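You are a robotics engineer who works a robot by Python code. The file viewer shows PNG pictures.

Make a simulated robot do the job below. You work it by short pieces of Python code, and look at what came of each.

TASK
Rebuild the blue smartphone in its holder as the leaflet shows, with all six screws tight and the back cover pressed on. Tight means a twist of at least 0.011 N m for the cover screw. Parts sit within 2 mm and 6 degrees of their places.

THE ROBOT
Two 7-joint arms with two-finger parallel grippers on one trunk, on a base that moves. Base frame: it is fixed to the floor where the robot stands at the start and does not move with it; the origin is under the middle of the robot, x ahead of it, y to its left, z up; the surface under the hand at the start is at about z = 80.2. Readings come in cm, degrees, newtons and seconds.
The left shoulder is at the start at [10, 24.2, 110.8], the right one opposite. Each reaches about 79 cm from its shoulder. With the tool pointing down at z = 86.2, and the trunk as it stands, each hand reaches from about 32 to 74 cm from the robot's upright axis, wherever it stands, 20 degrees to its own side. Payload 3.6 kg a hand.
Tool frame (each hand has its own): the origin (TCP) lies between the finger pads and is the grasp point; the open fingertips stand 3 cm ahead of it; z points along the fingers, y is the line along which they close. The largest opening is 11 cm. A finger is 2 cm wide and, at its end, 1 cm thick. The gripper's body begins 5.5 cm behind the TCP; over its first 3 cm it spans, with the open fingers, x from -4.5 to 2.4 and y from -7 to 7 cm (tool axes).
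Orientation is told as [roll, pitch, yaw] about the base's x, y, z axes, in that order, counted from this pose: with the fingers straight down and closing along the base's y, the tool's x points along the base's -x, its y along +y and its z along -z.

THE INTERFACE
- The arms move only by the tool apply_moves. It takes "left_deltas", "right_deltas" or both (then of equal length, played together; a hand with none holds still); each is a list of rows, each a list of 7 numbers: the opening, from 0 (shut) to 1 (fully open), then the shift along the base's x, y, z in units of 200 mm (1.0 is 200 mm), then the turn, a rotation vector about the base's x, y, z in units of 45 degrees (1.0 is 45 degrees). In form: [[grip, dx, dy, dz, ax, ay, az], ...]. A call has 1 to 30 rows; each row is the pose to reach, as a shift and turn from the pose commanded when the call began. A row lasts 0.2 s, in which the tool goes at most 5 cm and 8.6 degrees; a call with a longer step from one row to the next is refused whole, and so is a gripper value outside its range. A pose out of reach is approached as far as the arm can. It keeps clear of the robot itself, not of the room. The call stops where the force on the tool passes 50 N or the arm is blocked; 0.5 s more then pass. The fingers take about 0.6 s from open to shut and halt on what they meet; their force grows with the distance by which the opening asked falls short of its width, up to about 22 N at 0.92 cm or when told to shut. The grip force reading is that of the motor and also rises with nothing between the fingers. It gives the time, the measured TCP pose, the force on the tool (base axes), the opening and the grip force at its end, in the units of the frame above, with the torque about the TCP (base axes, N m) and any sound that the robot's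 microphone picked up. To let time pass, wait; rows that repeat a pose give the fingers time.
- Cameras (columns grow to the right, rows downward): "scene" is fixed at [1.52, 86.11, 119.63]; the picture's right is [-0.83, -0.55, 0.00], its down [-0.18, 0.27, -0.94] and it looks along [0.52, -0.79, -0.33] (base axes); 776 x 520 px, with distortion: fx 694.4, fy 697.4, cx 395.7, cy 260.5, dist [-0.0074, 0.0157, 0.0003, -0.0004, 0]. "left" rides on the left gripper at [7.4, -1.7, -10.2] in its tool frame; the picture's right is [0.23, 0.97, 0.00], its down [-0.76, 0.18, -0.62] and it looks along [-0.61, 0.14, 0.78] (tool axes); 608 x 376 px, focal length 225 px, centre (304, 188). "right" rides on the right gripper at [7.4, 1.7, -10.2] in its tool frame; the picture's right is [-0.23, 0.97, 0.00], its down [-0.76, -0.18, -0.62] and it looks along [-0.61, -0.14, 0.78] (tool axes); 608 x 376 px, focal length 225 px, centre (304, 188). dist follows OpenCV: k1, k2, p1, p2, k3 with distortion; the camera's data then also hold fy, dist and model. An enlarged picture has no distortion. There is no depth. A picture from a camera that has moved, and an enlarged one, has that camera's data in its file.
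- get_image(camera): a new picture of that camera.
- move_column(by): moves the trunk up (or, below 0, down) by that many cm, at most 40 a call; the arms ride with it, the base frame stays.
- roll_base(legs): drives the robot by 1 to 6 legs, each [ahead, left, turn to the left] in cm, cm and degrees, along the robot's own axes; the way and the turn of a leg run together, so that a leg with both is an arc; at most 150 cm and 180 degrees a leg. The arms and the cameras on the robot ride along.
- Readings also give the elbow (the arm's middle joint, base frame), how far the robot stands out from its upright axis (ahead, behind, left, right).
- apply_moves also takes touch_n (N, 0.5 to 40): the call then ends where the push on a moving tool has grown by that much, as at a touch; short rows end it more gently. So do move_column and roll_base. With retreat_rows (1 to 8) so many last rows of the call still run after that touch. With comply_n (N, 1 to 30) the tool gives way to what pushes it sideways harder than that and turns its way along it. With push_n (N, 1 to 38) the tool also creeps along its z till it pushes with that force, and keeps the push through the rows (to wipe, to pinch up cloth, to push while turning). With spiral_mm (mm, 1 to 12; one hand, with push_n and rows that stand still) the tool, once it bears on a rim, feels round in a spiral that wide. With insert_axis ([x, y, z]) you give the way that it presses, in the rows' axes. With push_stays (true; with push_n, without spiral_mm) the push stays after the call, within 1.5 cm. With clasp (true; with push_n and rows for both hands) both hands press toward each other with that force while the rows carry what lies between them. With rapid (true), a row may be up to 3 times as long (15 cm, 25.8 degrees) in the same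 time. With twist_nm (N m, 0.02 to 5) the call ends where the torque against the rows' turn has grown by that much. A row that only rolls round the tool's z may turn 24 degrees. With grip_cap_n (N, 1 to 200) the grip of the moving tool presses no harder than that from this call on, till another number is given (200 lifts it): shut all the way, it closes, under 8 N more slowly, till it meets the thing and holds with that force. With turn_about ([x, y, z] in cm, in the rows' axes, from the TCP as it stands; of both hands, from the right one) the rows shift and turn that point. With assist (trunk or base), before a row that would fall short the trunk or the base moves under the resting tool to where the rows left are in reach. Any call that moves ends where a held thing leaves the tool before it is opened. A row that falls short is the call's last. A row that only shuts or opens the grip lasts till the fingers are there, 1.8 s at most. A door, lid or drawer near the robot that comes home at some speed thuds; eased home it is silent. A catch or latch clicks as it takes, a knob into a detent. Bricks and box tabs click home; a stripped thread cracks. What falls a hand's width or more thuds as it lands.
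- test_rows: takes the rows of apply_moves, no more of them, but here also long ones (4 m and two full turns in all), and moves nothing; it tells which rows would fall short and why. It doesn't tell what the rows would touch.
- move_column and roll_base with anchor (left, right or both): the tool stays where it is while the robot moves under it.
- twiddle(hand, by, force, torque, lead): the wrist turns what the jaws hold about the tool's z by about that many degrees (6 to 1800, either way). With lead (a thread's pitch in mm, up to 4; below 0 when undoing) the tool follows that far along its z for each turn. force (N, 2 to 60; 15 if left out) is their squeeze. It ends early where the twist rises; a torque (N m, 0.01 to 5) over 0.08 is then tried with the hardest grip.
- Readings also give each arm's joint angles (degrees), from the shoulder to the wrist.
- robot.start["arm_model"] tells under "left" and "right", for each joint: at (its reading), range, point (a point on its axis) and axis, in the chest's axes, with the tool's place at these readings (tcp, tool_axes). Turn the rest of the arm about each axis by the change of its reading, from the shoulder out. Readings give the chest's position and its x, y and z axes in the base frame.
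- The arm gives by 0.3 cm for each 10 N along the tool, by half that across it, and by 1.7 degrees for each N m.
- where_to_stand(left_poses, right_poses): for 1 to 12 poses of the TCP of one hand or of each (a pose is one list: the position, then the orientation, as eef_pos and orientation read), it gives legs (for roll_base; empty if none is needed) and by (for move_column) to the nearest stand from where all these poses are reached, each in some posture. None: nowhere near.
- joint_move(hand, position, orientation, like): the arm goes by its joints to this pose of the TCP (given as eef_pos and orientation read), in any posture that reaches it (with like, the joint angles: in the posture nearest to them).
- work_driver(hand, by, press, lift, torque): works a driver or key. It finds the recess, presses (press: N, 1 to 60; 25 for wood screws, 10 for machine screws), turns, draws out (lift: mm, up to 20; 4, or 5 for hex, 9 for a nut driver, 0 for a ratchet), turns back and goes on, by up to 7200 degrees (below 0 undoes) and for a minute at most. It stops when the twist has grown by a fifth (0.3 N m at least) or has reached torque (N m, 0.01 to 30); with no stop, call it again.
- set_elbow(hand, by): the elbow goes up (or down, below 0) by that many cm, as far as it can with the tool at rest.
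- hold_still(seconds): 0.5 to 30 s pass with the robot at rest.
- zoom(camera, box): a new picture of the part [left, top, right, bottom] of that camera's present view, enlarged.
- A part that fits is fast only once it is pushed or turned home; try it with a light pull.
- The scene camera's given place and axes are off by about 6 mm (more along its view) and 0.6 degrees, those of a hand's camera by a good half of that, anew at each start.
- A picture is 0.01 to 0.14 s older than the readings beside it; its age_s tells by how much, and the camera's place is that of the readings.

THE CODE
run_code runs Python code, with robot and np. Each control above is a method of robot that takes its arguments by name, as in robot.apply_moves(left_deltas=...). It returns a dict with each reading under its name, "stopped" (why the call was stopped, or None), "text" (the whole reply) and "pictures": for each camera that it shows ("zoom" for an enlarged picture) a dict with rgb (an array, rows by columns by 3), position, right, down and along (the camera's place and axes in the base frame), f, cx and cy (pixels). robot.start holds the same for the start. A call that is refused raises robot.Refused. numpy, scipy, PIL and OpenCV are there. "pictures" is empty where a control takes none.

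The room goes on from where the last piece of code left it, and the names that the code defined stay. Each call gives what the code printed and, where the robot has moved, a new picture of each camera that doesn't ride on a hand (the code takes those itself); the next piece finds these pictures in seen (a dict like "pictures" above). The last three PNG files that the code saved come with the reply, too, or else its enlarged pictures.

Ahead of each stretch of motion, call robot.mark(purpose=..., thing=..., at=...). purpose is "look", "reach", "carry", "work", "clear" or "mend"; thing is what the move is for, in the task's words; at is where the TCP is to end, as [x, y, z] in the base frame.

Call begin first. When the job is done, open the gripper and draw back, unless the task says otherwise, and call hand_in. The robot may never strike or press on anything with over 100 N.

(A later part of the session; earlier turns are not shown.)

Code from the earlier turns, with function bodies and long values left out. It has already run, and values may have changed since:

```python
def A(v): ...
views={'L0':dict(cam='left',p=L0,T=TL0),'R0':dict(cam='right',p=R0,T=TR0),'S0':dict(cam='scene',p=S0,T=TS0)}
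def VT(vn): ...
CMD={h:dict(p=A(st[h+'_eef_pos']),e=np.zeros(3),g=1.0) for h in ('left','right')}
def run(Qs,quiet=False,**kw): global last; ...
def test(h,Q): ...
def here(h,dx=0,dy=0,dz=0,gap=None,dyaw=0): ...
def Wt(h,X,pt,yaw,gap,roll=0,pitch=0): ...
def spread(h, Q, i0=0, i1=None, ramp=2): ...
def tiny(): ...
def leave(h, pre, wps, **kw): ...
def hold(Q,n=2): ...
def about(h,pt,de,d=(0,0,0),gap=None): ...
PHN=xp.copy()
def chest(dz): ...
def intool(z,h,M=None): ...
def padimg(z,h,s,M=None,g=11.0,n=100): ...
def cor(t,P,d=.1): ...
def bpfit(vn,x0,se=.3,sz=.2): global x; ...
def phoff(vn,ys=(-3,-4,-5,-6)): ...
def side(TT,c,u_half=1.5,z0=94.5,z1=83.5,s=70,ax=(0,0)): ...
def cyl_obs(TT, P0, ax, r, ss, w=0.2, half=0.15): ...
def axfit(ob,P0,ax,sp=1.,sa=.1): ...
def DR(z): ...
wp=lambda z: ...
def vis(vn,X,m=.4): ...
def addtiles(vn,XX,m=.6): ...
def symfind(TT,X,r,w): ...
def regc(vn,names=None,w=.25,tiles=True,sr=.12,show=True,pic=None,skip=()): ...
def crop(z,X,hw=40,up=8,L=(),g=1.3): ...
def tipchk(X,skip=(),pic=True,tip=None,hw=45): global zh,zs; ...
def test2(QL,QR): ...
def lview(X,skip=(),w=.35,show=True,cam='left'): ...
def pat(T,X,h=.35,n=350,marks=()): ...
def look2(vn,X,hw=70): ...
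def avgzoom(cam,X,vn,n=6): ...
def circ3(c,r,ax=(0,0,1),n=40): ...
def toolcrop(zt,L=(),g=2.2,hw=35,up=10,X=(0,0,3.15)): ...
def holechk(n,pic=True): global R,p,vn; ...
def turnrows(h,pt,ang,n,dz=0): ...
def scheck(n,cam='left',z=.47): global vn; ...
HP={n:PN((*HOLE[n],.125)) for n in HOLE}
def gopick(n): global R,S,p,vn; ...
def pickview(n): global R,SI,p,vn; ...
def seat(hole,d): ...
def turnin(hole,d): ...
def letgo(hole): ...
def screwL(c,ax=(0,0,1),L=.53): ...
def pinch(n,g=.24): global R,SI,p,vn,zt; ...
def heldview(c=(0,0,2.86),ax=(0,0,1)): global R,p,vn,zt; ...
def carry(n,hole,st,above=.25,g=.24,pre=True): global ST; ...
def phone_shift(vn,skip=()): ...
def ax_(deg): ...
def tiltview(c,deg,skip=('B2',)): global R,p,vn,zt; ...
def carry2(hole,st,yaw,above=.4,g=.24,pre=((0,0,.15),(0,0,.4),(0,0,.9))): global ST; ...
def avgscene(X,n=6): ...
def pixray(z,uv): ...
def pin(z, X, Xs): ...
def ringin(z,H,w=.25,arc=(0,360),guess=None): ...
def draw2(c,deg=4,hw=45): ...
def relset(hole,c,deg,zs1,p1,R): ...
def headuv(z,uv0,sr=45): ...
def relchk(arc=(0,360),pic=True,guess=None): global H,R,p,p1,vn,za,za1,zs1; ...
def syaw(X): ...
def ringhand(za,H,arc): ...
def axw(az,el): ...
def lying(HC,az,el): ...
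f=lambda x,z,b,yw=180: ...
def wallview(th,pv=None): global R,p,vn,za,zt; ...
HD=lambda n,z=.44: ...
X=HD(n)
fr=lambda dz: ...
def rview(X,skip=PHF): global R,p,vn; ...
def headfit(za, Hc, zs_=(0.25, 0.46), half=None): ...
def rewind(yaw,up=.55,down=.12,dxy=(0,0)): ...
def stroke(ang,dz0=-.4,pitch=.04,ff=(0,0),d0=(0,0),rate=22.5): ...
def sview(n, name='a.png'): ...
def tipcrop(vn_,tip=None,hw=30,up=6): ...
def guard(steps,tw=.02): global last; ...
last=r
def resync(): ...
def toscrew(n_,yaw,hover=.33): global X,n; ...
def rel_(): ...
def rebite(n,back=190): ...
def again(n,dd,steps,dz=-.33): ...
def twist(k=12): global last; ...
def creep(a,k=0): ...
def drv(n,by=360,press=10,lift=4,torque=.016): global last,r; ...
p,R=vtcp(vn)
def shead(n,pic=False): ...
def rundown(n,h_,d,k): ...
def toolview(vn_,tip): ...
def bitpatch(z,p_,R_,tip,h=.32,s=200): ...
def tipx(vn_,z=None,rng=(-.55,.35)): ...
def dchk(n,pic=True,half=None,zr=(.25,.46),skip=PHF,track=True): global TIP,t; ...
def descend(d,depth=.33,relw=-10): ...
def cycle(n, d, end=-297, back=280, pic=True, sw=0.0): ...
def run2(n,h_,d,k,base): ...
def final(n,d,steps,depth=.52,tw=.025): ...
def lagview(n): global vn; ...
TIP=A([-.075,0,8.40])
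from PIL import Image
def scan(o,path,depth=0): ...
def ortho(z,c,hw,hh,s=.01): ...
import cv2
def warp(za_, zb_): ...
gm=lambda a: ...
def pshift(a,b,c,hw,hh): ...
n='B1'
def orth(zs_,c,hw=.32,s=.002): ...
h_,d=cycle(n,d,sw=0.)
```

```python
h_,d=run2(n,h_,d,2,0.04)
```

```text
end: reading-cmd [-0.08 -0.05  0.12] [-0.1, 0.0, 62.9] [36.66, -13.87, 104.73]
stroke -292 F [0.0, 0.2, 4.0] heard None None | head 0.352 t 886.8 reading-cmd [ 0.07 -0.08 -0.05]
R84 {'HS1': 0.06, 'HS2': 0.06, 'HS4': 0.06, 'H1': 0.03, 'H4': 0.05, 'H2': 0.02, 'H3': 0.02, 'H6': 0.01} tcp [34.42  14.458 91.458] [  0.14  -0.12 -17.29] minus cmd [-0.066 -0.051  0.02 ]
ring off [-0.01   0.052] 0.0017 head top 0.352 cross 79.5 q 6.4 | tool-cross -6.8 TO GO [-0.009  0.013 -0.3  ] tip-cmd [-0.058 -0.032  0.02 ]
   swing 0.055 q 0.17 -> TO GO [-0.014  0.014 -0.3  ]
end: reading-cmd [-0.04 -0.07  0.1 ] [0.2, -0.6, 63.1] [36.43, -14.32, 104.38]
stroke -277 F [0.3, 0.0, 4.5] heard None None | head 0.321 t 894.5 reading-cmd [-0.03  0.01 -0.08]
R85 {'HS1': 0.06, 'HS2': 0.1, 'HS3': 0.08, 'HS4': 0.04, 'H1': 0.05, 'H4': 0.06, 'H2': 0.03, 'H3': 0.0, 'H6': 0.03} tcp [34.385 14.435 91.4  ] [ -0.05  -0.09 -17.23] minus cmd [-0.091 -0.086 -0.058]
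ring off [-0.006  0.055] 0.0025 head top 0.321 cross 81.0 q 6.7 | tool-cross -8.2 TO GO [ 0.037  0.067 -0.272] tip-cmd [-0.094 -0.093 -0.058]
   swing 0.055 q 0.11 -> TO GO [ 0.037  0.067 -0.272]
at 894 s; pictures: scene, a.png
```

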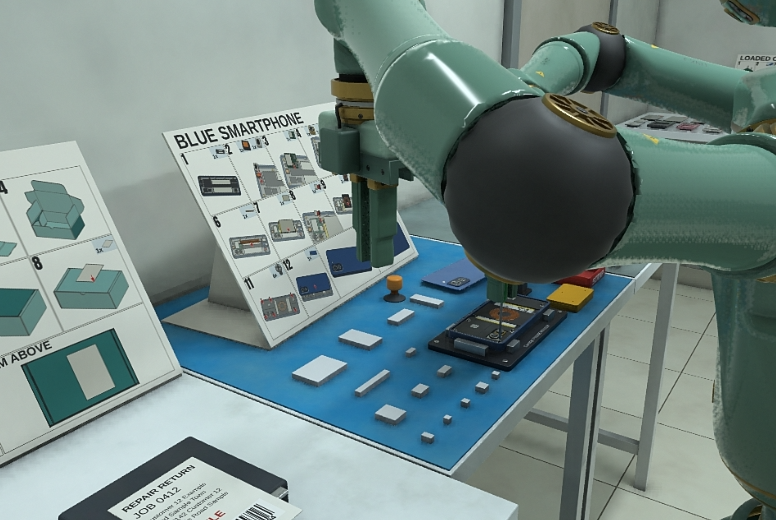

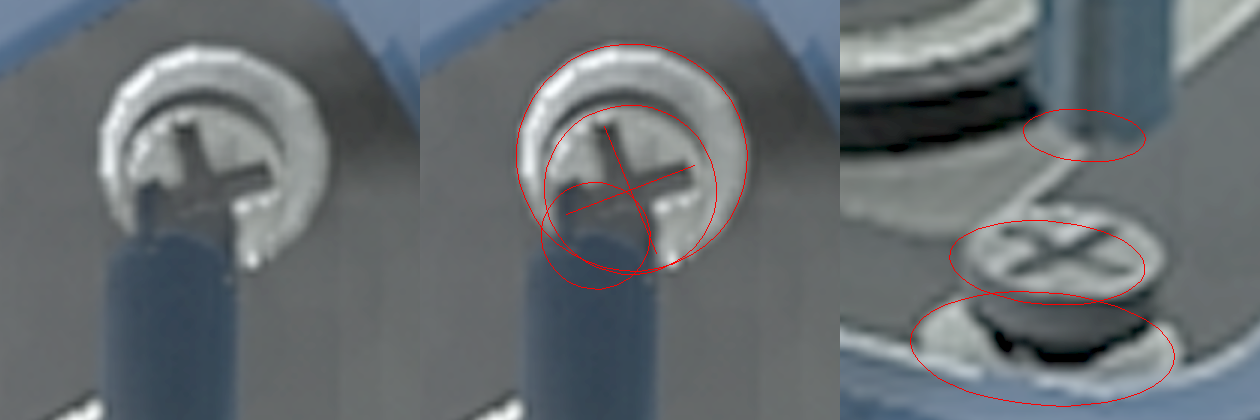

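```python
h_,d=run2(n,h_,d,2,0.04)
```

```text
end: reading-cmd [-0.07 -0.06  0.14] [0.0, -0.2, 62.8] [36.28, -13.87, 104.92]
stroke -278 F [-0.5, -0.1, 1.5] heard None None | head 0.293 t 902.0 reading-cmd [ 0.    0.01 -0.1 ]
R86 {'HS1': 0.1, 'HS2': 0.03, 'HS3': 0.15, 'HS4': 0.09, 'H1': 0.04, 'H4': 0.07, 'H2': 0.03, 'H3': 0.04, 'H6': 0.04} tcp [34.481 14.542 91.522] [ -0.04  -0.09 -17.44] minus cmd [-0.024 -0.033  0.018]
ring off [-0.015  0.058] 0.0016 head top 0.293 cross 9.0 q 8.3 | tool-cross -26.4 TO GO [-0.068 -0.04  -0.423] tip-cmd [-0.027 -0.037  0.018]
   swing 0.06 q 0.19 -> TO GO [-0.063 -0.041 -0.423]
end: reading-cmd [0.07 0.02 0.  ] [-0.3, -0.1, 62.7] [36.14, -13.8, 104.88]
stroke -296 F [0.6, -1.8, 4.4] heard None None | head 0.271 t 910.0 reading-cmd [-0.03 -0.   -0.13]
R87 {'HS1': 0.05, 'HS2': 0.11, 'HS3': 0.16, 'HS4': 0.03, 'H1': 0.04, 'H4': 0.06, 'H2': 0.04, 'H3': 0.02, 'H6': 0.05} tcp [34.337 14.527 91.385] [  0.08  -0.3  -17.37] minus cmd [-0.117 -0.014 -0.013]
ring off [-0.008  0.069] 0.0017 head top 0.271 cross 81.0 q 4.7 | tool-cross -8.4 TO GO [ 0.054 -0.023 -0.308] tip-cmd [-0.086 -0.011 -0.013]
   swing 0.125 q 0.13 -> TO GO [ 0.116 -0.043 -0.307]
at 910 s; pictures: scene, a.png
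```

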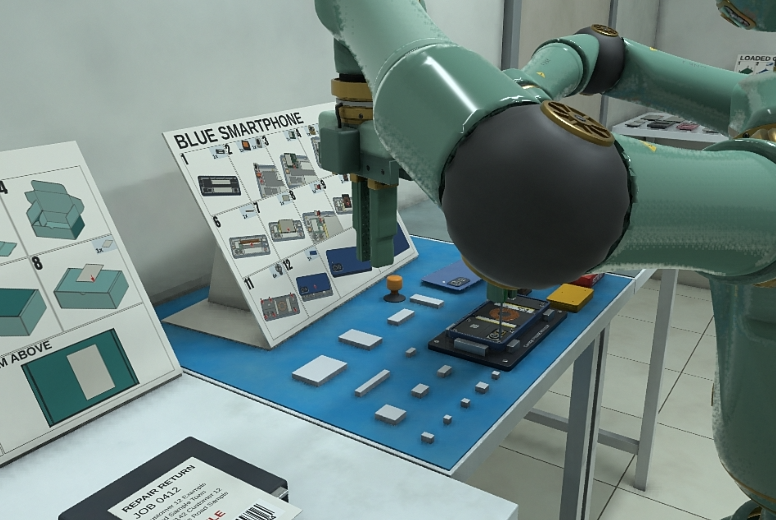

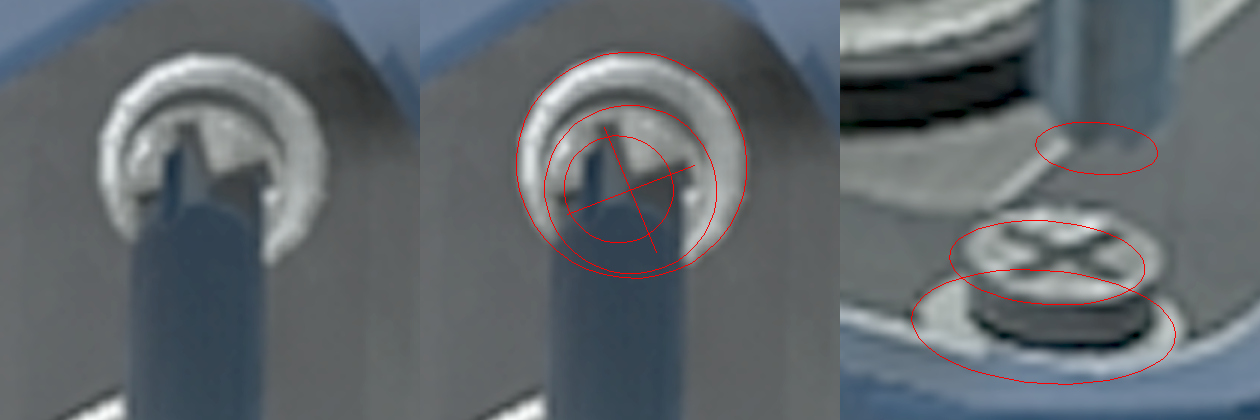

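```python
def lastroke(n,d,ang,depth=.56,rate=14):
    Q0=descend(d,depth=depth); keep={k:np.copy(v) for k,v in CMD['right'].items()}
    CMD['right'].update(p=Q0[-1,:3].copy(),e=Q0[-1,3:6].copy()); ang=max(ang,-303-Q0[-1,5]); Q1=stroke(ang,dz0=0,rate=rate); CMD['right'].update(p=keep['p'],e=keep['e'])
    robot.mark(purpose='work',thing='screw',at=Q0[-1,:3].tolist())
    Q=np.concatenate([Q0,Q1]); t_=test('right',Q); assert 'every row' in t_,t_
    r=run({'right':Q},rapid=True,quiet=True); print('turned',ang,'F',r.get('right_mean force'),r['right_force'],'heard',r.get('heard'),r['stopped'],r['right_orientation'],np.round(A(r['right_eef_pos'])-CMD['right']['p'],2))
    lagview(n)
d=A([.10,-.04,-.307])
lastroke(n,d,-230); print(shead(n))
```

```text
turned -230 F [0.5, -0.26, 6.96] [0.2, -0.1, 7.0] heard None None [-0.1, -0.2, 111.3] [0.13 0.   0.18]
tool az mod 90 21.3
[0.23900952363232214, np.float64(69.0), array([34.37634275, 14.48135023, 82.531     ])]
at 915 s; pictures: scene, a.png
```

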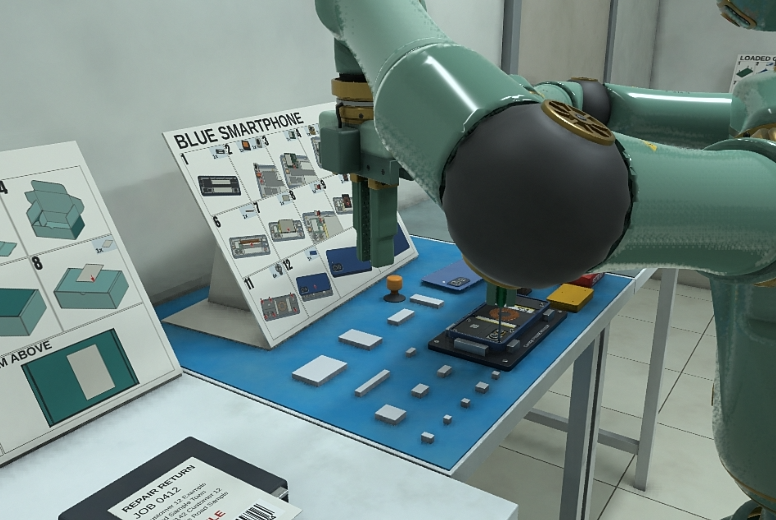

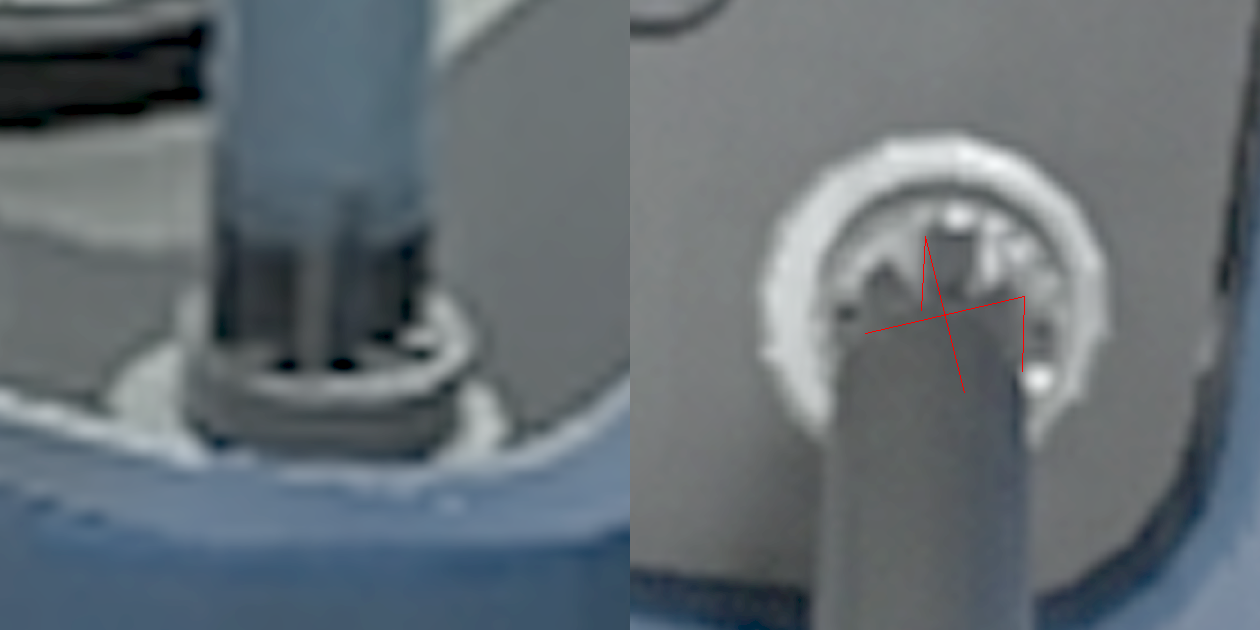

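```python
def firm(back,fwd,dz,dxy=(0,0)):
    Q=[about('right',TIP,(0,0,back*f),(dxy[0]*f,dxy[1]*f,-dz*f)) for f in (.5,1,1)]+[about('right',TIP,(0,0,back-a),(dxy[0],dxy[1],-dz)) for a in np.linspace(0,fwd,int(fwd/8)+2)[1:]]
    Q=hold(A(Q),3); t_=test('right',Q); assert 'every row' in t_,t_
    robot.mark(purpose='work',thing='screw',at=Q[-1,:3].tolist())
    r=run({'right':Q},quiet=True); print('F',r.get('right_mean force'),'heard',r.get('heard'),r['stopped'],r['right_orientation'],np.round(A(r['right_eef_pos'])-CMD['right']['p'],2)); lagview(n)
firm(15,75,.15)
```

```text
F [1.58, -1.89, 11.47] heard None None [-0.1, 0.0, 50.9] [-0.08  0.1   0.39]
tool az mod 90 50.9
at 918 s; pictures: scene, a.png
```

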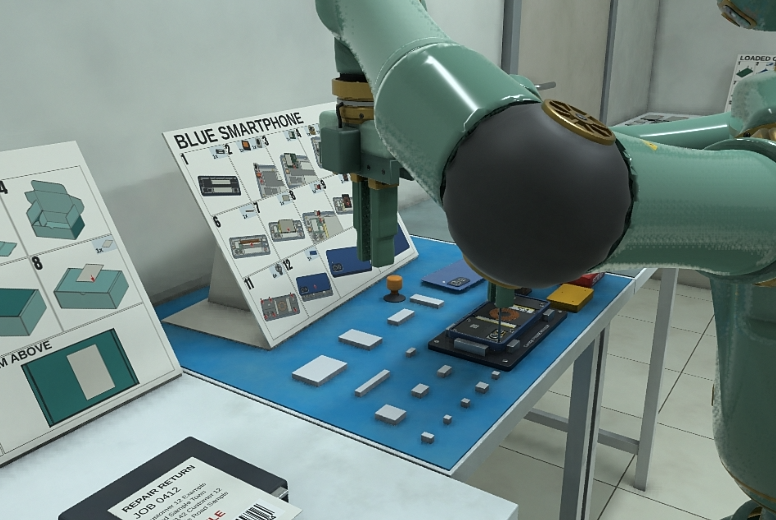

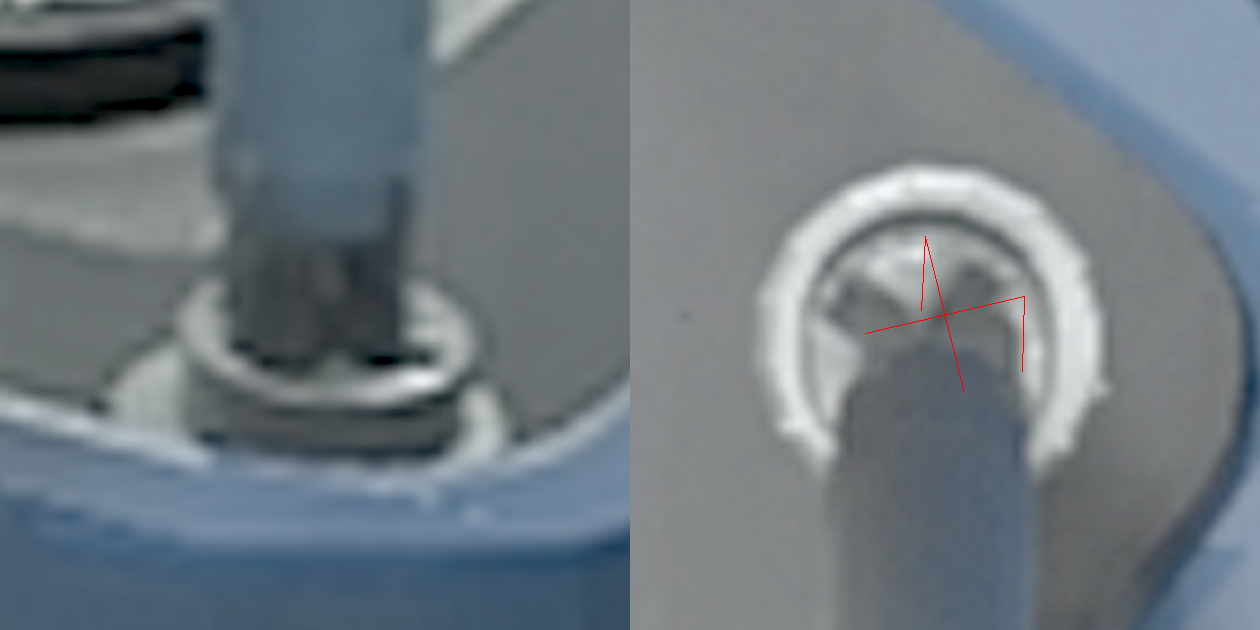

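```python
def crossrow(n_,vs,a0,hz=.255,off=(0,.06)):
    ims=[]
    for v_ in vs:
        c=A([HP[n_][0]+off[0],HP[n_][1]+off[1],PHN[2]+hz]); o=orth(VT(v_),c,s=.0015).copy(); m=o.shape[0]//2
        for a in (a0,a0+90):
            u=A([np.cos(np.radians(a)),-np.sin(np.radians(a))]); cv2.line(o,tuple((m-200*u).astype(int).tolist()),tuple((m+200*u).astype(int).tolist()),(255,0,0),1)
        cv2.putText(o,v_,(5,20),0,.6,(255,255,0),1); ims.append(o)
    Image.fromarray(np.hstack(ims)).save('a.png')
crossrow('B4',['R87','R88','R89'],0)
```

```text
at 918 s; pictures: a.png
```

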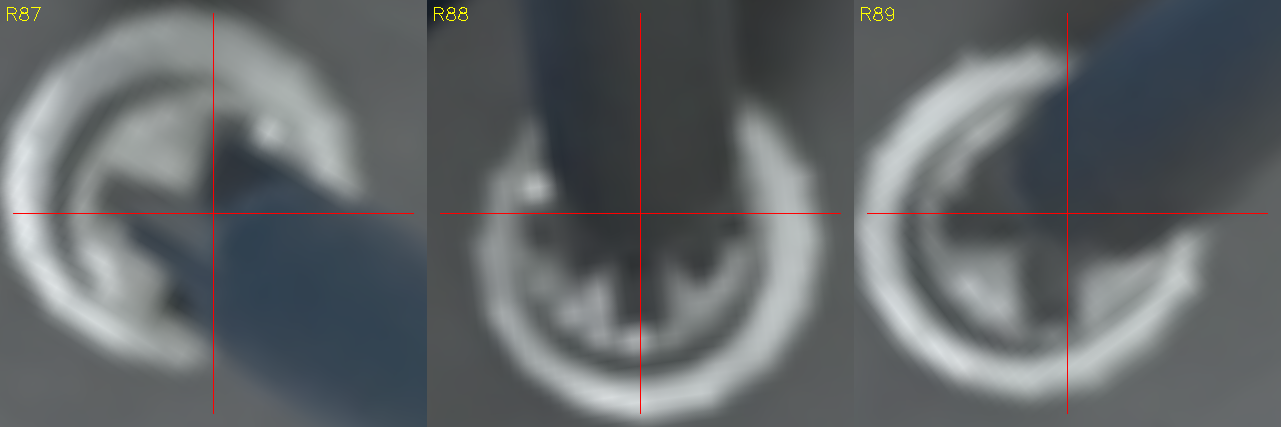

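```python
for k,v in views.items():
    if k[0]=='R' and k[1:].isdigit() and int(k[1:])>=14:
        st=v['st']; p_=A(st['right_eef_pos']); near=min(HP,key=lambda q:np.linalg.norm(HP[q][:2]-p_[:2]))
        print(k,st['time_s'],near,np.round(p_,2),st['right_orientation'][2],st.get('right_force'),len(v['T']))
tiny()
```

```text
R14 260.4 B3 [37.59  0.11 85.86] -90.1 [-0.1, -0.5, 0.4] 20
R15 262.9 B3 [37.67  0.68 85.41] -90.0 [-0.9, -2.7, 11.7] 21
R16 268.2 B3 [42.32 -7.32 89.13] 0.0 [-0.4, 0.5, -0.5] 15
R17 269.0 B3 [42.31 -7.29 89.13] 0.0 [-1.3, -0.4, 0.3] 15
R18 271.9 B6 [34.93 -5.78 91.94] -0.1 [-0.8, -0.6, -1.0] 14
R19 273.2 B6 [34.84 -5.99 90.61] -0.1 [-0.5, -0.1, -0.7] 10
R20 274.5 B6 [34.83 -5.9  90.14] -0.1 [0.4, -1.2, 0.0] 10
R21 276.3 B6 [34.81 -5.83 91.05] 0.0 [0.8, -0.4, 0.2] 10
R22 278.0 B6 [34.93 -5.64 90.16] -0.1 [0.5, 0.1, 2.6] 10
R23 279.0 B6 [34.95 -5.86 90.12] -0.1 [-0.3, 0.1, 3.5] 10
R24 281.3 B6 [34.87 -5.94 90.87] -0.1 [0.8, -0.7, -0.3] 10
R25 342.1 B3 [ 47.12 -30.    99.93] -0.1 [0.4, -0.1, -0.1] 0
R26 435.2 B3 [40.76  0.48 91.78] -0.1 [0.0, 0.6, -0.4] 6
R27 436.2 B3 [40.55  0.57 91.98] -0.1 [1.1, 0.0, -1.3] 6
R28 508.8 B3 [40.69  0.67 91.18] -51.7 [-0.8, 0.0, 1.5] 5
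R29 509.6 B3 [40.67  0.71 91.43] -51.6 [0.4, 0.0, -1.0] 5
R30 509.6 B3 [40.67  0.71 91.43] -51.6 [0.4, 0.0, -1.0] 5
R31 510.9 B3 [40.79  0.65 91.42] -27.4 [-0.3, -0.6, -0.7] 6
R32 512.4 B3 [40.78  0.72 91.15] -27.5 [0.2, 0.8, 1.7] 6
R33 515.7 B3 [40.73  0.86 91.07] 63.1 [0.3, -1.3, 4.3] 3
R34 519.1 B3 [40.56  0.79 91.24] -18.3 [-0.3, 1.0, 0.6] 8
R35 523.0 B3 [40.62  0.47 91.01] 41.3 [-0.2, -1.0, 3.2] 3
R36 526.9 B3 [40.7   0.76 91.63] -25.4 [-0.5, -0.1, 0.2] 6
R37 530.7 B3 [40.69  0.78 91.06] 69.8 [1.1, -0.7, 2.8] 4
R38 534.5 B3 [40.7   0.76 91.59] 2.6 [-0.2, 1.6, -0.3] 5
R39 542.3 B3 [40.64  0.68 91.08] -137.5 [-1.0, -0.8, 2.4] 4
R40 543.3 B3 [40.6   0.64 91.08] -137.5 [-0.4, 1.1, 1.0] 4
R41 545.2 B3 [40.81  0.67 91.12] -80.5 [-0.6, -0.3, 11.0] 4
R42 552.1 B3 [40.83  0.7  91.11] -136.9 [-0.9, -0.9, 1.8] 4
R43 555.2 B2 [40.74 10.61 91.82] 4.6 [-0.6, -0.6, -0.6] 7
R44 563.0 B2 [40.82 10.71 91.57] -17.1 [0.6, -0.4, -0.4] 6
R45 570.6 B2 [40.71 10.66 91.62] -17.1 [0.5, 0.8, -0.1] 6
R46 577.9 B2 [40.57 10.72 91.77] -17.1 [0.7, 0.1, -0.1] 6
R47 585.7 B2 [40.85 10.74 91.49] -17.0 [0.3, -0.4, -0.3] 6
R48 593.0 B2 [40.65 10.73 91.14] 53.3 [1.1, -0.4, 6.1] 3
R49 595.8 B2 [40.76 10.66 91.54] -117.1 [0.0, 0.0, 1.0] 5
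R50 597.7 B2 [40.79 10.78 91.13] -116.2 [-0.7, -0.6, 0.6] 5
R51 599.5 B2 [40.73 10.66 91.13] -117.6 [0.0, -0.8, 2.3] 5
R52 613.4 B2 [40.71 10.72 91.01] -127.1 [-0.2, 0.3, 8.5] 5
R53 614.6 B2 [40.74 10.77 91.02] -152.6 [-0.9, -0.3, 6.9] 6
R54 615.7 B2 [40.69 10.75 91.03] -177.0 [1.0, 1.8, 6.5] 7
R55 616.8 B2 [40.76 10.74 90.99] 164.7 [-0.2, 0.7, 6.6] 8
R56 638.2 B2 [40.77 10.75 90.97] 144.8 [-0.4, -0.3, 5.2] 5
R57 651.8 B2 [40.81 10.79 90.97] 114.5 [-0.6, 0.3, 6.5] 3
R58 672.8 B2 [40.57 10.79 91.08] 59.7 [-0.2, -0.5, 12.6] 3
R59 676.6 B2 [40.63 10.78 91.43] 4.6 [-0.1, -0.7, -0.3] 7
R60 740.9 B2 [40.79 10.8  91.1 ] 177.6 [0.3, -0.2, 1.3] 9
R61 746.9 B2 [40.79 10.77 91.1 ] 136.6 [-0.4, -0.9, 2.9] 4
R62 784.1 B2 [40.79 10.75 91.07] 142.6 [-0.3, -0.4, 6.4] 4
R63 787.0 B2 [40.69 10.79 90.81] 130.2 [-0.2, -0.1, 1.6] 3
R64 790.5 B1 [40.9  14.41 91.5 ] -44.8 [0.0, 1.0, -0.8] 5
R65 791.2 B1 [40.54 14.63 91.43] -34.1 [0.2, -0.2, 0.0] 5
R66 798.5 B1 [40.62 14.58 91.45] -16.8 [-0.5, 0.2, -0.4] 5
R67 805.7 B1 [40.57 14.59 91.49] -17.1 [-0.1, -0.2, -0.4] 5
R68 805.7 B1 [40.57 14.59 91.49] -17.1 [-0.1, -0.2, -0.4] 5
R69 813.6 B1 [40.47 14.61 91.46] -17.1 [-0.2, 0.7, -0.8] 5
R70 821.2 B1 [40.09 14.68 91.4 ] -17.0 [1.2, 0.9, -0.5] 5
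R71 829.0 B1 [40.48 14.73 91.28] -17.0 [0.0, 0.5, -0.6] 5
R72 836.5 B1 [40.42 14.7  91.48] -17.0 [-0.1, 0.2, 0.2] 5
R73 838.7 B1 [40.64 14.64 90.93] -23.5 [0.0, -0.1, 0.6] 5
R74 839.4 B1 [40.55 14.59 91.14] -23.5 [-0.3, 0.0, -0.2] 5
R75 848.8 B1 [40.79 14.61 90.83] 130.0 [1.0, 0.0, 4.1] 2
R76 851.6 B1 [40.72 14.7  91.51] -58.0 [0.1, -0.1, -0.5] 5
R77 860.2 B1 [40.87 14.53 90.86] -167.7 [0.4, -0.5, 8.5] 7
R78 864.1 B1 [40.81 14.65 91.28] 116.0 [0.0, 0.3, -1.0] 2
R79 864.1 B1 [40.81 14.65 91.28] 116.0 [0.0, 0.3, -1.0] 3
R80 864.1 B1 [40.81 14.65 91.28] 116.0 [0.0, 0.3, -1.0] 2
R81 867.2 B1 [40.7  14.6  91.34] 95.1 [0.2, -0.7, -0.2] 2
R82 871.3 B4 [34.57 14.59 91.6 ] -7.2 [0.5, 0.3, -0.5] 7
R83 879.4 B4 [34.5  14.47 91.46] -17.5 [0.0, 0.0, -1.2] 7
R84 886.8 B4 [34.56 14.43 91.39] -17.2 [0.0, 0.4, -0.6] 7
R85 894.5 B4 [34.45 14.53 91.38] -17.2 [0.3, 0.6, -0.3] 7
R86 902.0 B4 [34.51 14.58 91.4 ] -17.2 [1.2, 0.4, -1.4] 7
R87 910.0 B4 [34.42 14.54 91.27] -17.4 [-0.6, 0.5, -0.1] 7
R88 915.0 B4 [34.53 14.64 90.69] 111.3 [0.2, -0.1, 7.0] 2
R89 918.3 B4 [34.43 14.72 90.75] 50.9 [1.1, -2.2, 11.0] 3
at 918 s; pictures: n.png
```

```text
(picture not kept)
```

```python
def tile(n_,v_,hz,off=(0,.05),hw=.3,s=.0024):
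    c=A([HP[n_][0]+off[0],HP[n_][1]+off[1],PHN[2]+hz]); o=orth(VT(v_),c,hw=hw,s=s).copy(); m=o.shape[0]//2
    cv2.line(o,(m,0),(m,2*m),(255,0,0),1); cv2.line(o,(0,m),(2*m,m),(255,0,0),1); cv2.putText(o,n_+' '+v_,(5,20),0,.6,(255,255,0),1); return o[:250,:250]
rows=[[('B3','R26',.41),('B3','R27',.41),('B3','R38',.27),('B3','R40',.255),('B3','R42',.255),('B3','R43',.255)],
      [('B2','R43',.41),('B2','R47',.29),('B2','R48',.26),('B2','R49',.255),('B2','R59',.255),('B2','R64',.255)],
      [('B1','R43',.41),('B1','R64',.41),('B1','R65',.41),('B1','R72',.27),('B1','R75',.255),('B1','R76',.255)]]
Image.fromarray(np.vstack([np.hstack([tile(*a) for a in r_]) for r_ in rows])).save('a.png')
```

```text
at 918 s; pictures: a.png
```

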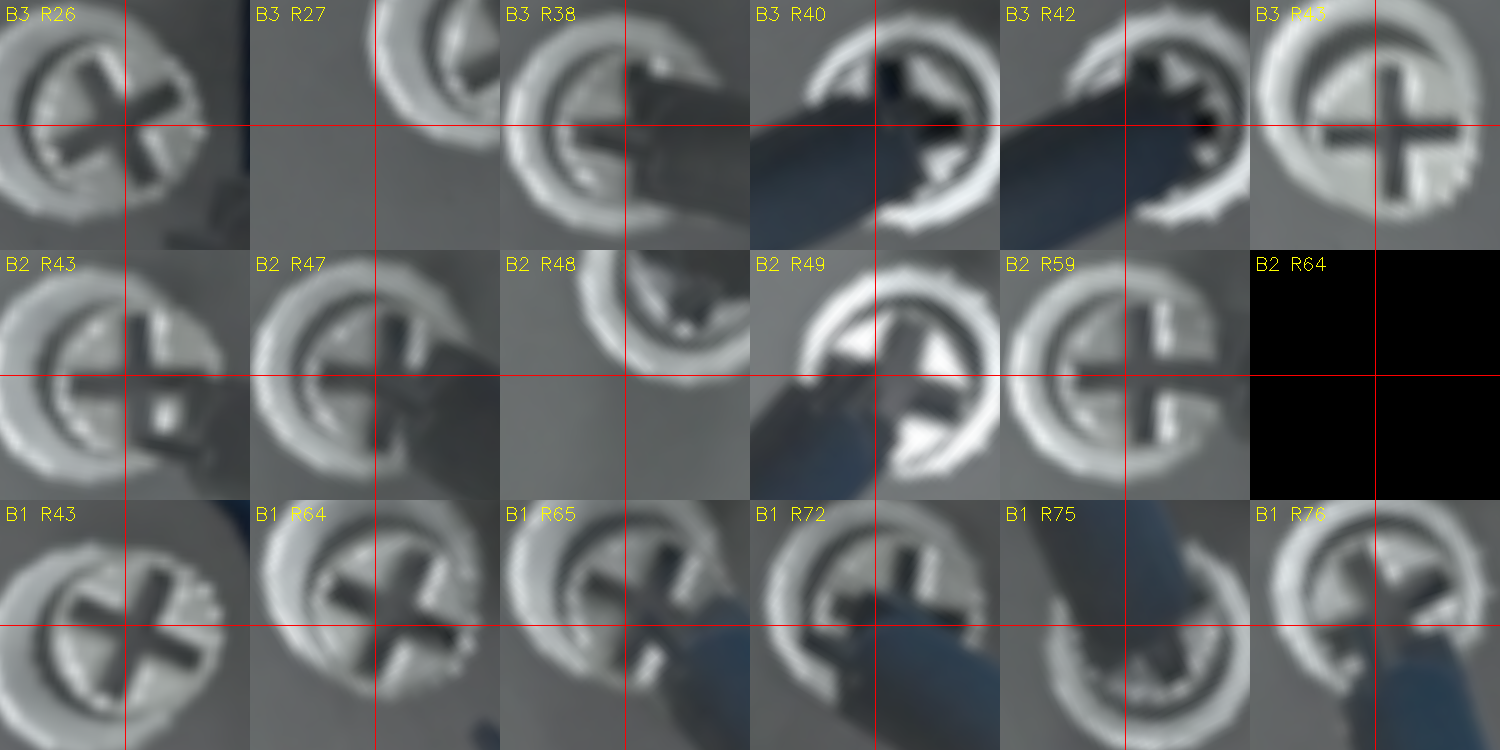

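```python
def toscrew(n_,yaw,hover=.33,hz=.41,lift=1.0):
    global n,X
    n=n_; X=A([HP[n][0]-.03,HP[n][1]+.05,PHN[2]+hz]); f=lambda dz:Wt('right',X+[0,0,dz],TIP,yaw,0); robot.mark(purpose='reach',thing='screw',at=f(hover)[:3].tolist())
    c0=CMD['right']['p']; u=(X-c0)[:2]; u/=np.linalg.norm(u)
    Q=leave('right',[(0,0,lift*.3),(0,0,lift*.65),(0,0,lift)],[np.r_[c0[:2]+u*.8,f(1.2)[2],here('right')[3:]],np.r_[f(1.2)[:2]-u*.8,f(1.2)[2:]],f(hover+.15)],blend=1.0,w=20,v=2.5)
    Q=spread('right',Q,2,len(Q)); Q=np.concatenate([Q,[f(hover),f(hover)]]); t_=test('right',Q); assert 'every row' in t_,t_
    print(len(Q),np.abs(np.diff(Q[:,5])).max()); print(np.round(Q[:6],2)); run({'right':Q},rapid=True); print('heard',last.get('heard'))
toscrew('B5',18.5)
h_,ca,c=shead(n); print('head',h_,'B4',shead('B4')[:2])
d=dchk(n,half=100,zr=(.41,.415))
```

```text
25 16.366396925547036
[[ 3.4510e+01  1.4620e+01  9.0660e+01  0.0000e+00 -1.0000e-01 -3.0863e+02
   0.0000e+00]
 [ 3.4510e+01  1.4620e+01  9.1010e+01  0.0000e+00 -1.0000e-01 -3.0863e+02
   0.0000e+00]
 [ 3.4510e+01  1.4620e+01  9.1360e+01  0.0000e+00 -1.0000e-01 -3.0044e+02
   0.0000e+00]
 [ 3.4490e+01  1.4110e+01  9.2070e+01  0.0000e+00 -1.0000e-01 -2.8408e+02
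   0.0000e+00]
 [ 3.4490e+01  1.3870e+01  9.2260e+01  0.0000e+00 -1.0000e-01 -2.6771e+02
   0.0000e+00]
 [ 3.4500e+01  1.3680e+01  9.2350e+01  0.0000e+00 -1.0000e-01 -2.5135e+02
   0.0000e+00]]
t 923.7 stop=None | right p[34.64, 10.76, 91.5] o[0.0, 0.0, 18.5] F[0.5, -0.5, -0.8] gap 1.18 gf 21.6 right joints allow a turn about the tool's z of: [330.0, -40.0]
heard None
head 0.408039798859189 B4 [0.2530920791160338, np.float64(4.5)]
R90 {'HS1': 0.17, 'HS2': 0.1, 'HS3': 0.06, 'HS4': 0.03, 'H1': 0.02, 'H4': 0.02, 'H2': 0.01, 'H3': 0.01, 'H6': 0.03} tcp [34.518 10.782 91.636] [ 0.15 -0.08 18.41] minus cmd [-0.084 -0.009  0.02 ]
ring off [-0.037  0.076] 0.0027 head top 0.41 cross 31.5 q 8.3 | tool-cross -13.1 TO GO [-0.066  0.01  -0.42 ] tip-cmd [-0.094  0.011  0.02 ]
   swing 0.015 q -0.05 -> TO GO [-0.066  0.01  -0.42 ]
at 924 s; pictures: scene, a.png
```

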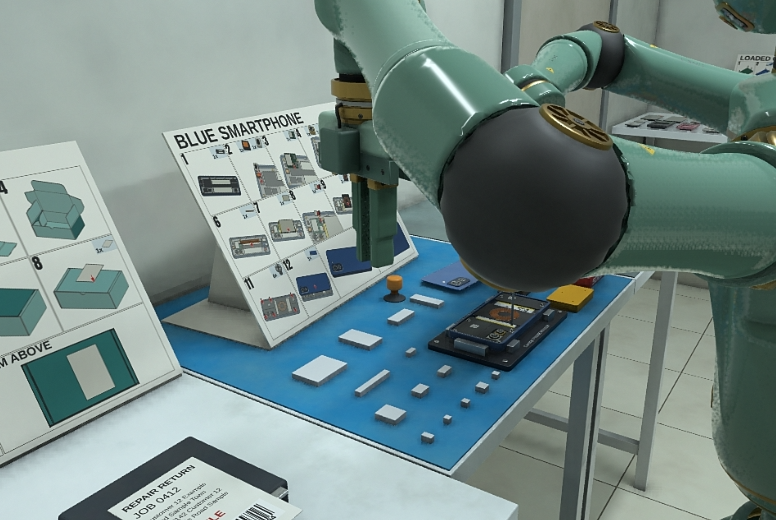

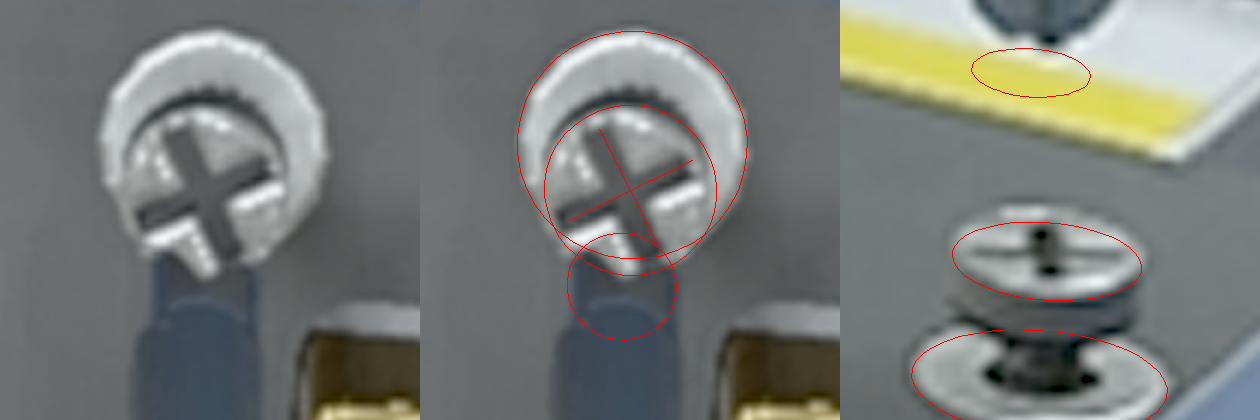

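```python
ims=[]
for v_ in ['R64','R76','R81','R82','R84','R87','R88','R89','R90']:
    ims.append(np.asarray(tipcrop(v_,tip=[.05,0,8.4],hw=32,up=6)))
print([i.shape for i in ims],[views[v_]['st']['right_finger_gap'] for v_ in ['R64','R76','R81','R82','R84','R87','R88','R89','R90']])
ims.append(ims[0]*0)
Image.fromarray(np.vstack([np.hstack(ims[:5]),np.hstack(ims[5:])])).save('a.png')
zs=avgscene(p+R@A([0,0,5.]),4); Image.fromarray(gm(zs['rgb'])).resize((1552,1038),Image.LANCZOS).save('b.png')
```

```text
[(384, 384, 3), (384, 384, 3), (384, 384, 3), (384, 384, 3), (384, 384, 3), (384, 384, 3), (384, 384, 3), (384, 384, 3), (384, 384, 3)] [1.3, 1.27, 1.26, 1.26, 1.26, 1.26, 1.18, 1.18, 1.18]
at 924 s; pictures: a.png, b.png
```

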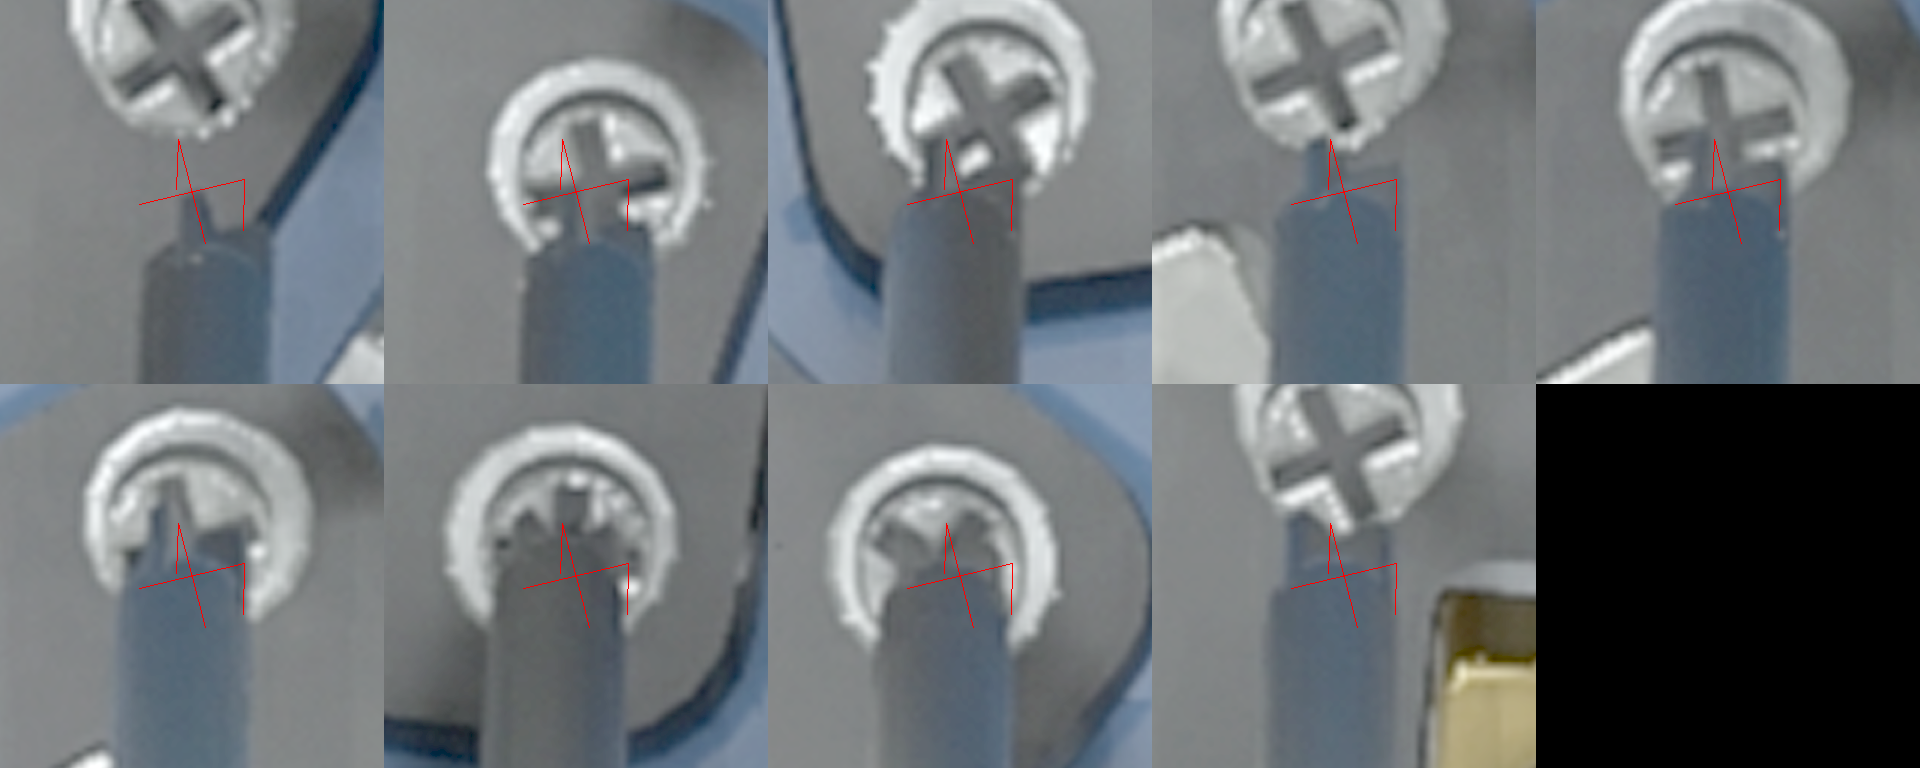

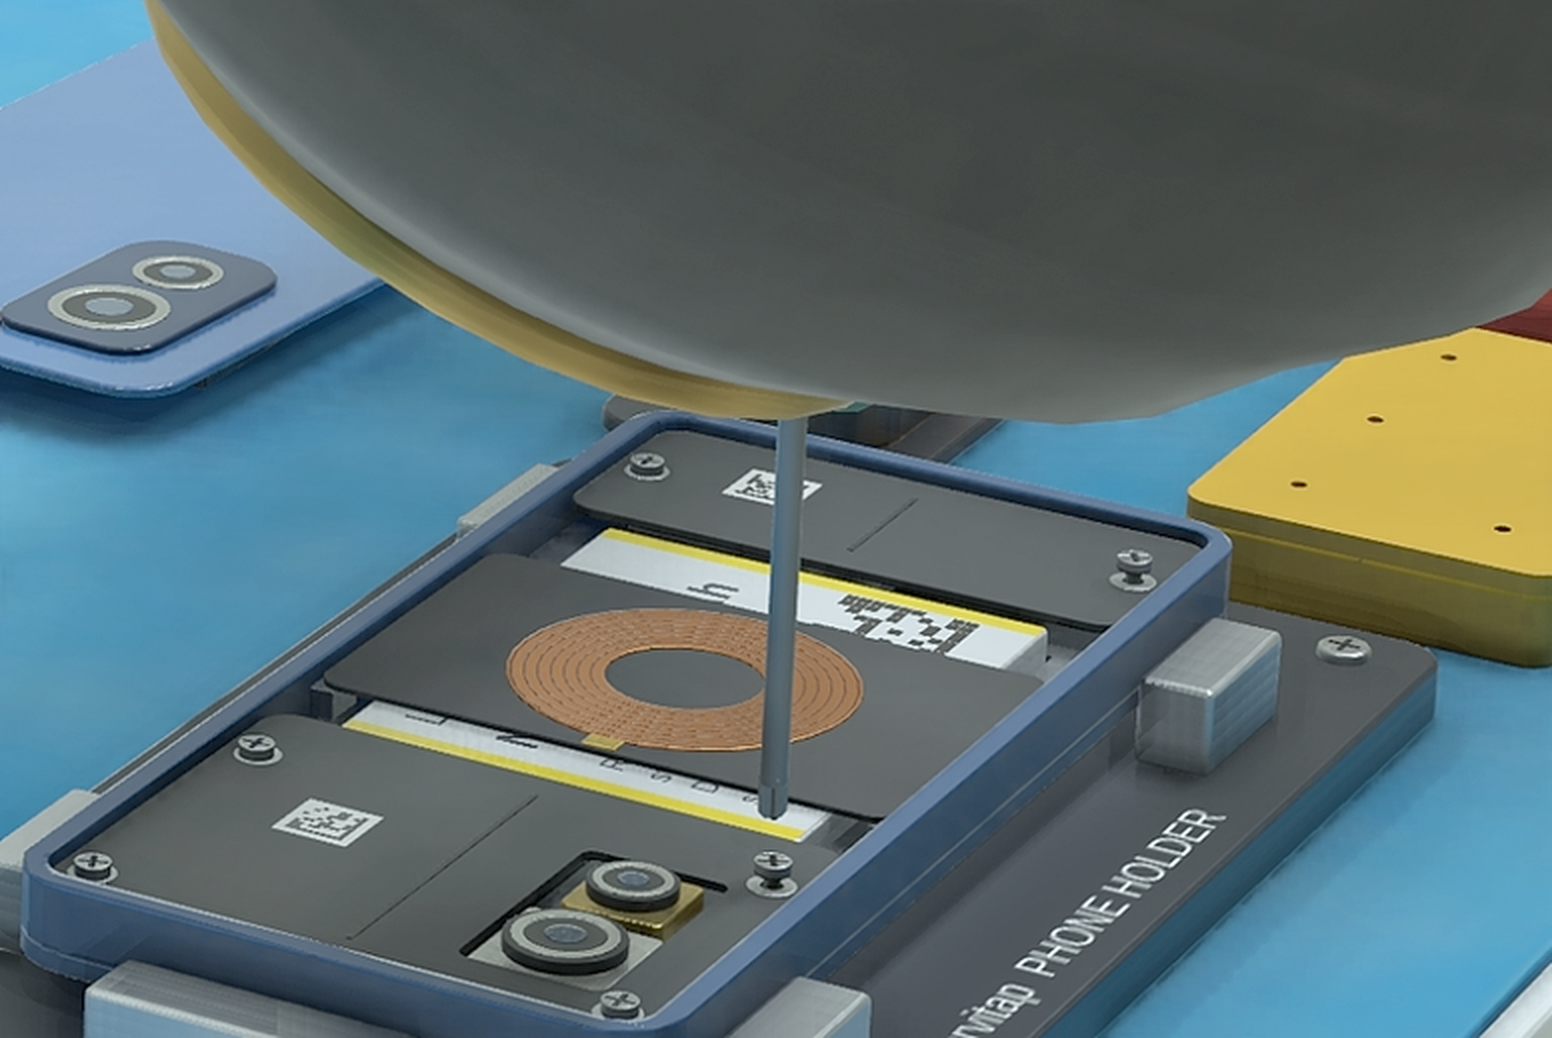

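```python
RELW=-35
def descend(d,depth=.33,relw=None):
    de=((RELW if relw is None else relw)-rel_()+45)%90-45; k=.8 if np.linalg.norm(d[:2])<.1 else .92; dd=A([d[0]*k,d[1]*k,d[2]-depth])
    return A([about('right',TIP,(0,0,de*f),dd*A([f,f,g])) for f,g in (((.9,.1),(1,.35),(1,.7),(1,1)) if k>.9 or abs(de)>15 else ((.8,.3),(1,.65),(1,1)))])
def run2(n,h_,d,k,base):
    for i in range(k):
        assert np.linalg.norm(d[:2])<.28 and abs((rel_()-RELW+45)%90-45)<25 and -.6<d[2]<-.03,('check',d,rel_())
        h0=h_; h_,d=cycle(n,d,sw=base+float(np.clip(-TIP[0]*.7,-.13,.13)))
        assert .012<h0-h_<.055,('no progress',h0,h_)
    return h_,d
TIP=A([.165,0,8.335]); CA=29.5; d=A([-.03,.023,-.485]); h_=.408
h_,d=cycle(n,d,sw=-.07)
```

```text
end: reading-cmd [0.07 0.12 0.17] [-0.1, -0.1, 62.6] [37.23, -17.06, 101.45]
stroke -292 F [0.5, -0.9, 2.8] heard None None | head 0.373 t 931.5 reading-cmd [-0.11  0.11 -0.13]
R91 {'HS1': 0.13, 'HS2': 0.12, 'HS4': 0.01, 'H1': 0.02, 'H4': 0.02, 'H2': 0.01, 'H3': 0.03, 'H6': 0.04} tcp [34.418 10.714 91.454] [ -0.09  -0.2  -17.26] minus cmd [-0.162 -0.003  0.005]
ring off [-0.033  0.078] 0.0025 head top 0.373 cross 24.0 q 6.8 | tool-cross -41.3 TO GO [ 0.057  0.036 -0.339] tip-cmd [-0.151 -0.018  0.005]
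   swing 0.08 q -0.03 -> TO GO [ 0.057  0.036 -0.339]
at 931 s; pictures: scene, a.png
```

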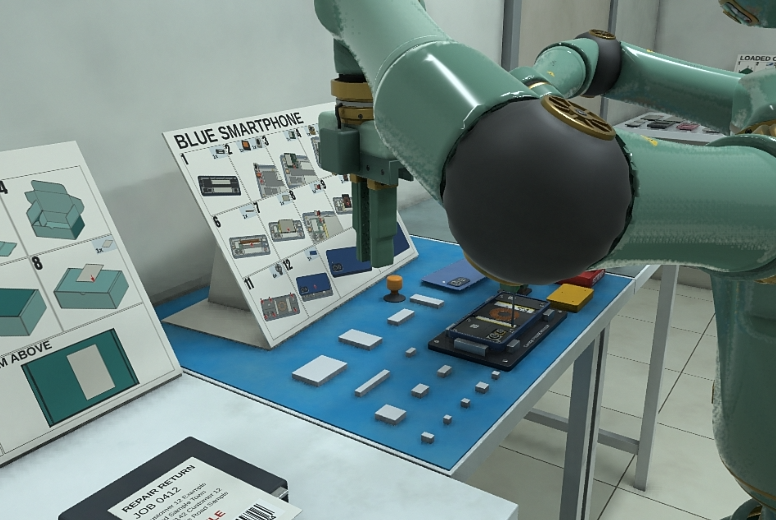

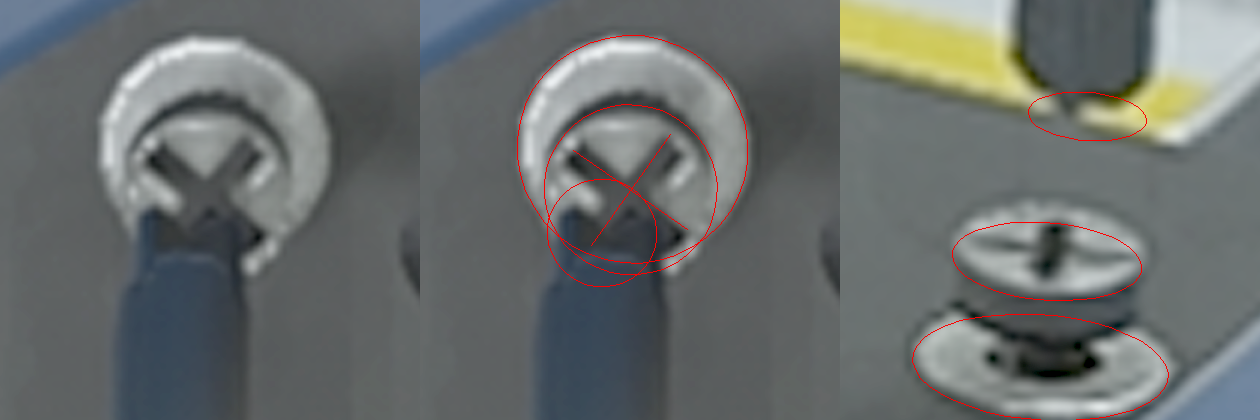

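```python
TIP=A([.155,0,8.335]); d[0]-=.01
h_,d=run2(n,h_,d,2,0.04)
```

```text
end: reading-cmd [-0.01  0.11  0.15] [-0.2, 0.0, 62.9] [37.03, -16.73, 101.68]
stroke -286 F [0.9, -0.3, 2.2] heard None None | head 0.347 t 939.1 reading-cmd [-0.01 -0.03 -0.08]
R92 {'HS1': 0.14, 'HS2': 0.11, 'HS3': 0.17, 'HS4': 0.02, 'H1': 0.03, 'H4': 0.04, 'H2': 0.01, 'H3': 0.03, 'H6': 0.04} tcp [34.548 10.732 91.45 ] [ 1.00e-02 -1.80e-01 -1.74e+01] minus cmd [-0.069 -0.014  0.022]
ring off [-0.029  0.082] 0.0019 head top 0.347 cross 13.5 q 7.5 | tool-cross -30.9 TO GO [-0.081  0.011 -0.361] tip-cmd [-0.057 -0.015  0.022]
   swing 0.045 q -0.03 -> TO GO [-0.081  0.011 -0.361]
end: reading-cmd [ 0.11 -0.01  0.2 ] [0.0, -0.2, 62.6] [37.09, -17.17, 101.89]
stroke -276 F [-0.1, 0.8, 3.0] heard None None | head 0.315 t 946.7 reading-cmd [0.04 0.06 0.07]
R93 {'HS1': 0.01, 'HS2': 0.04, 'HS3': 0.23, 'HS4': 0.09, 'H1': 0.05, 'H4': 0.05, 'H2': 0.03, 'H3': 0.03, 'H6': 0.03} tcp [34.442 10.652 91.441] [  0.07  -0.24 -17.38] minus cmd [-0.11  -0.103  0.055]
ring off [-0.014  0.078] 0.0023 head top 0.315 cross 21.0 q 6.6 | tool-cross -38.4 TO GO [ 0.03   0.082 -0.384] tip-cmd [-0.087 -0.098  0.055]
   swing 0.12 q 0.03 -> TO GO [ 0.03   0.082 -0.384]
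at 947 s; pictures: scene, a.png
```

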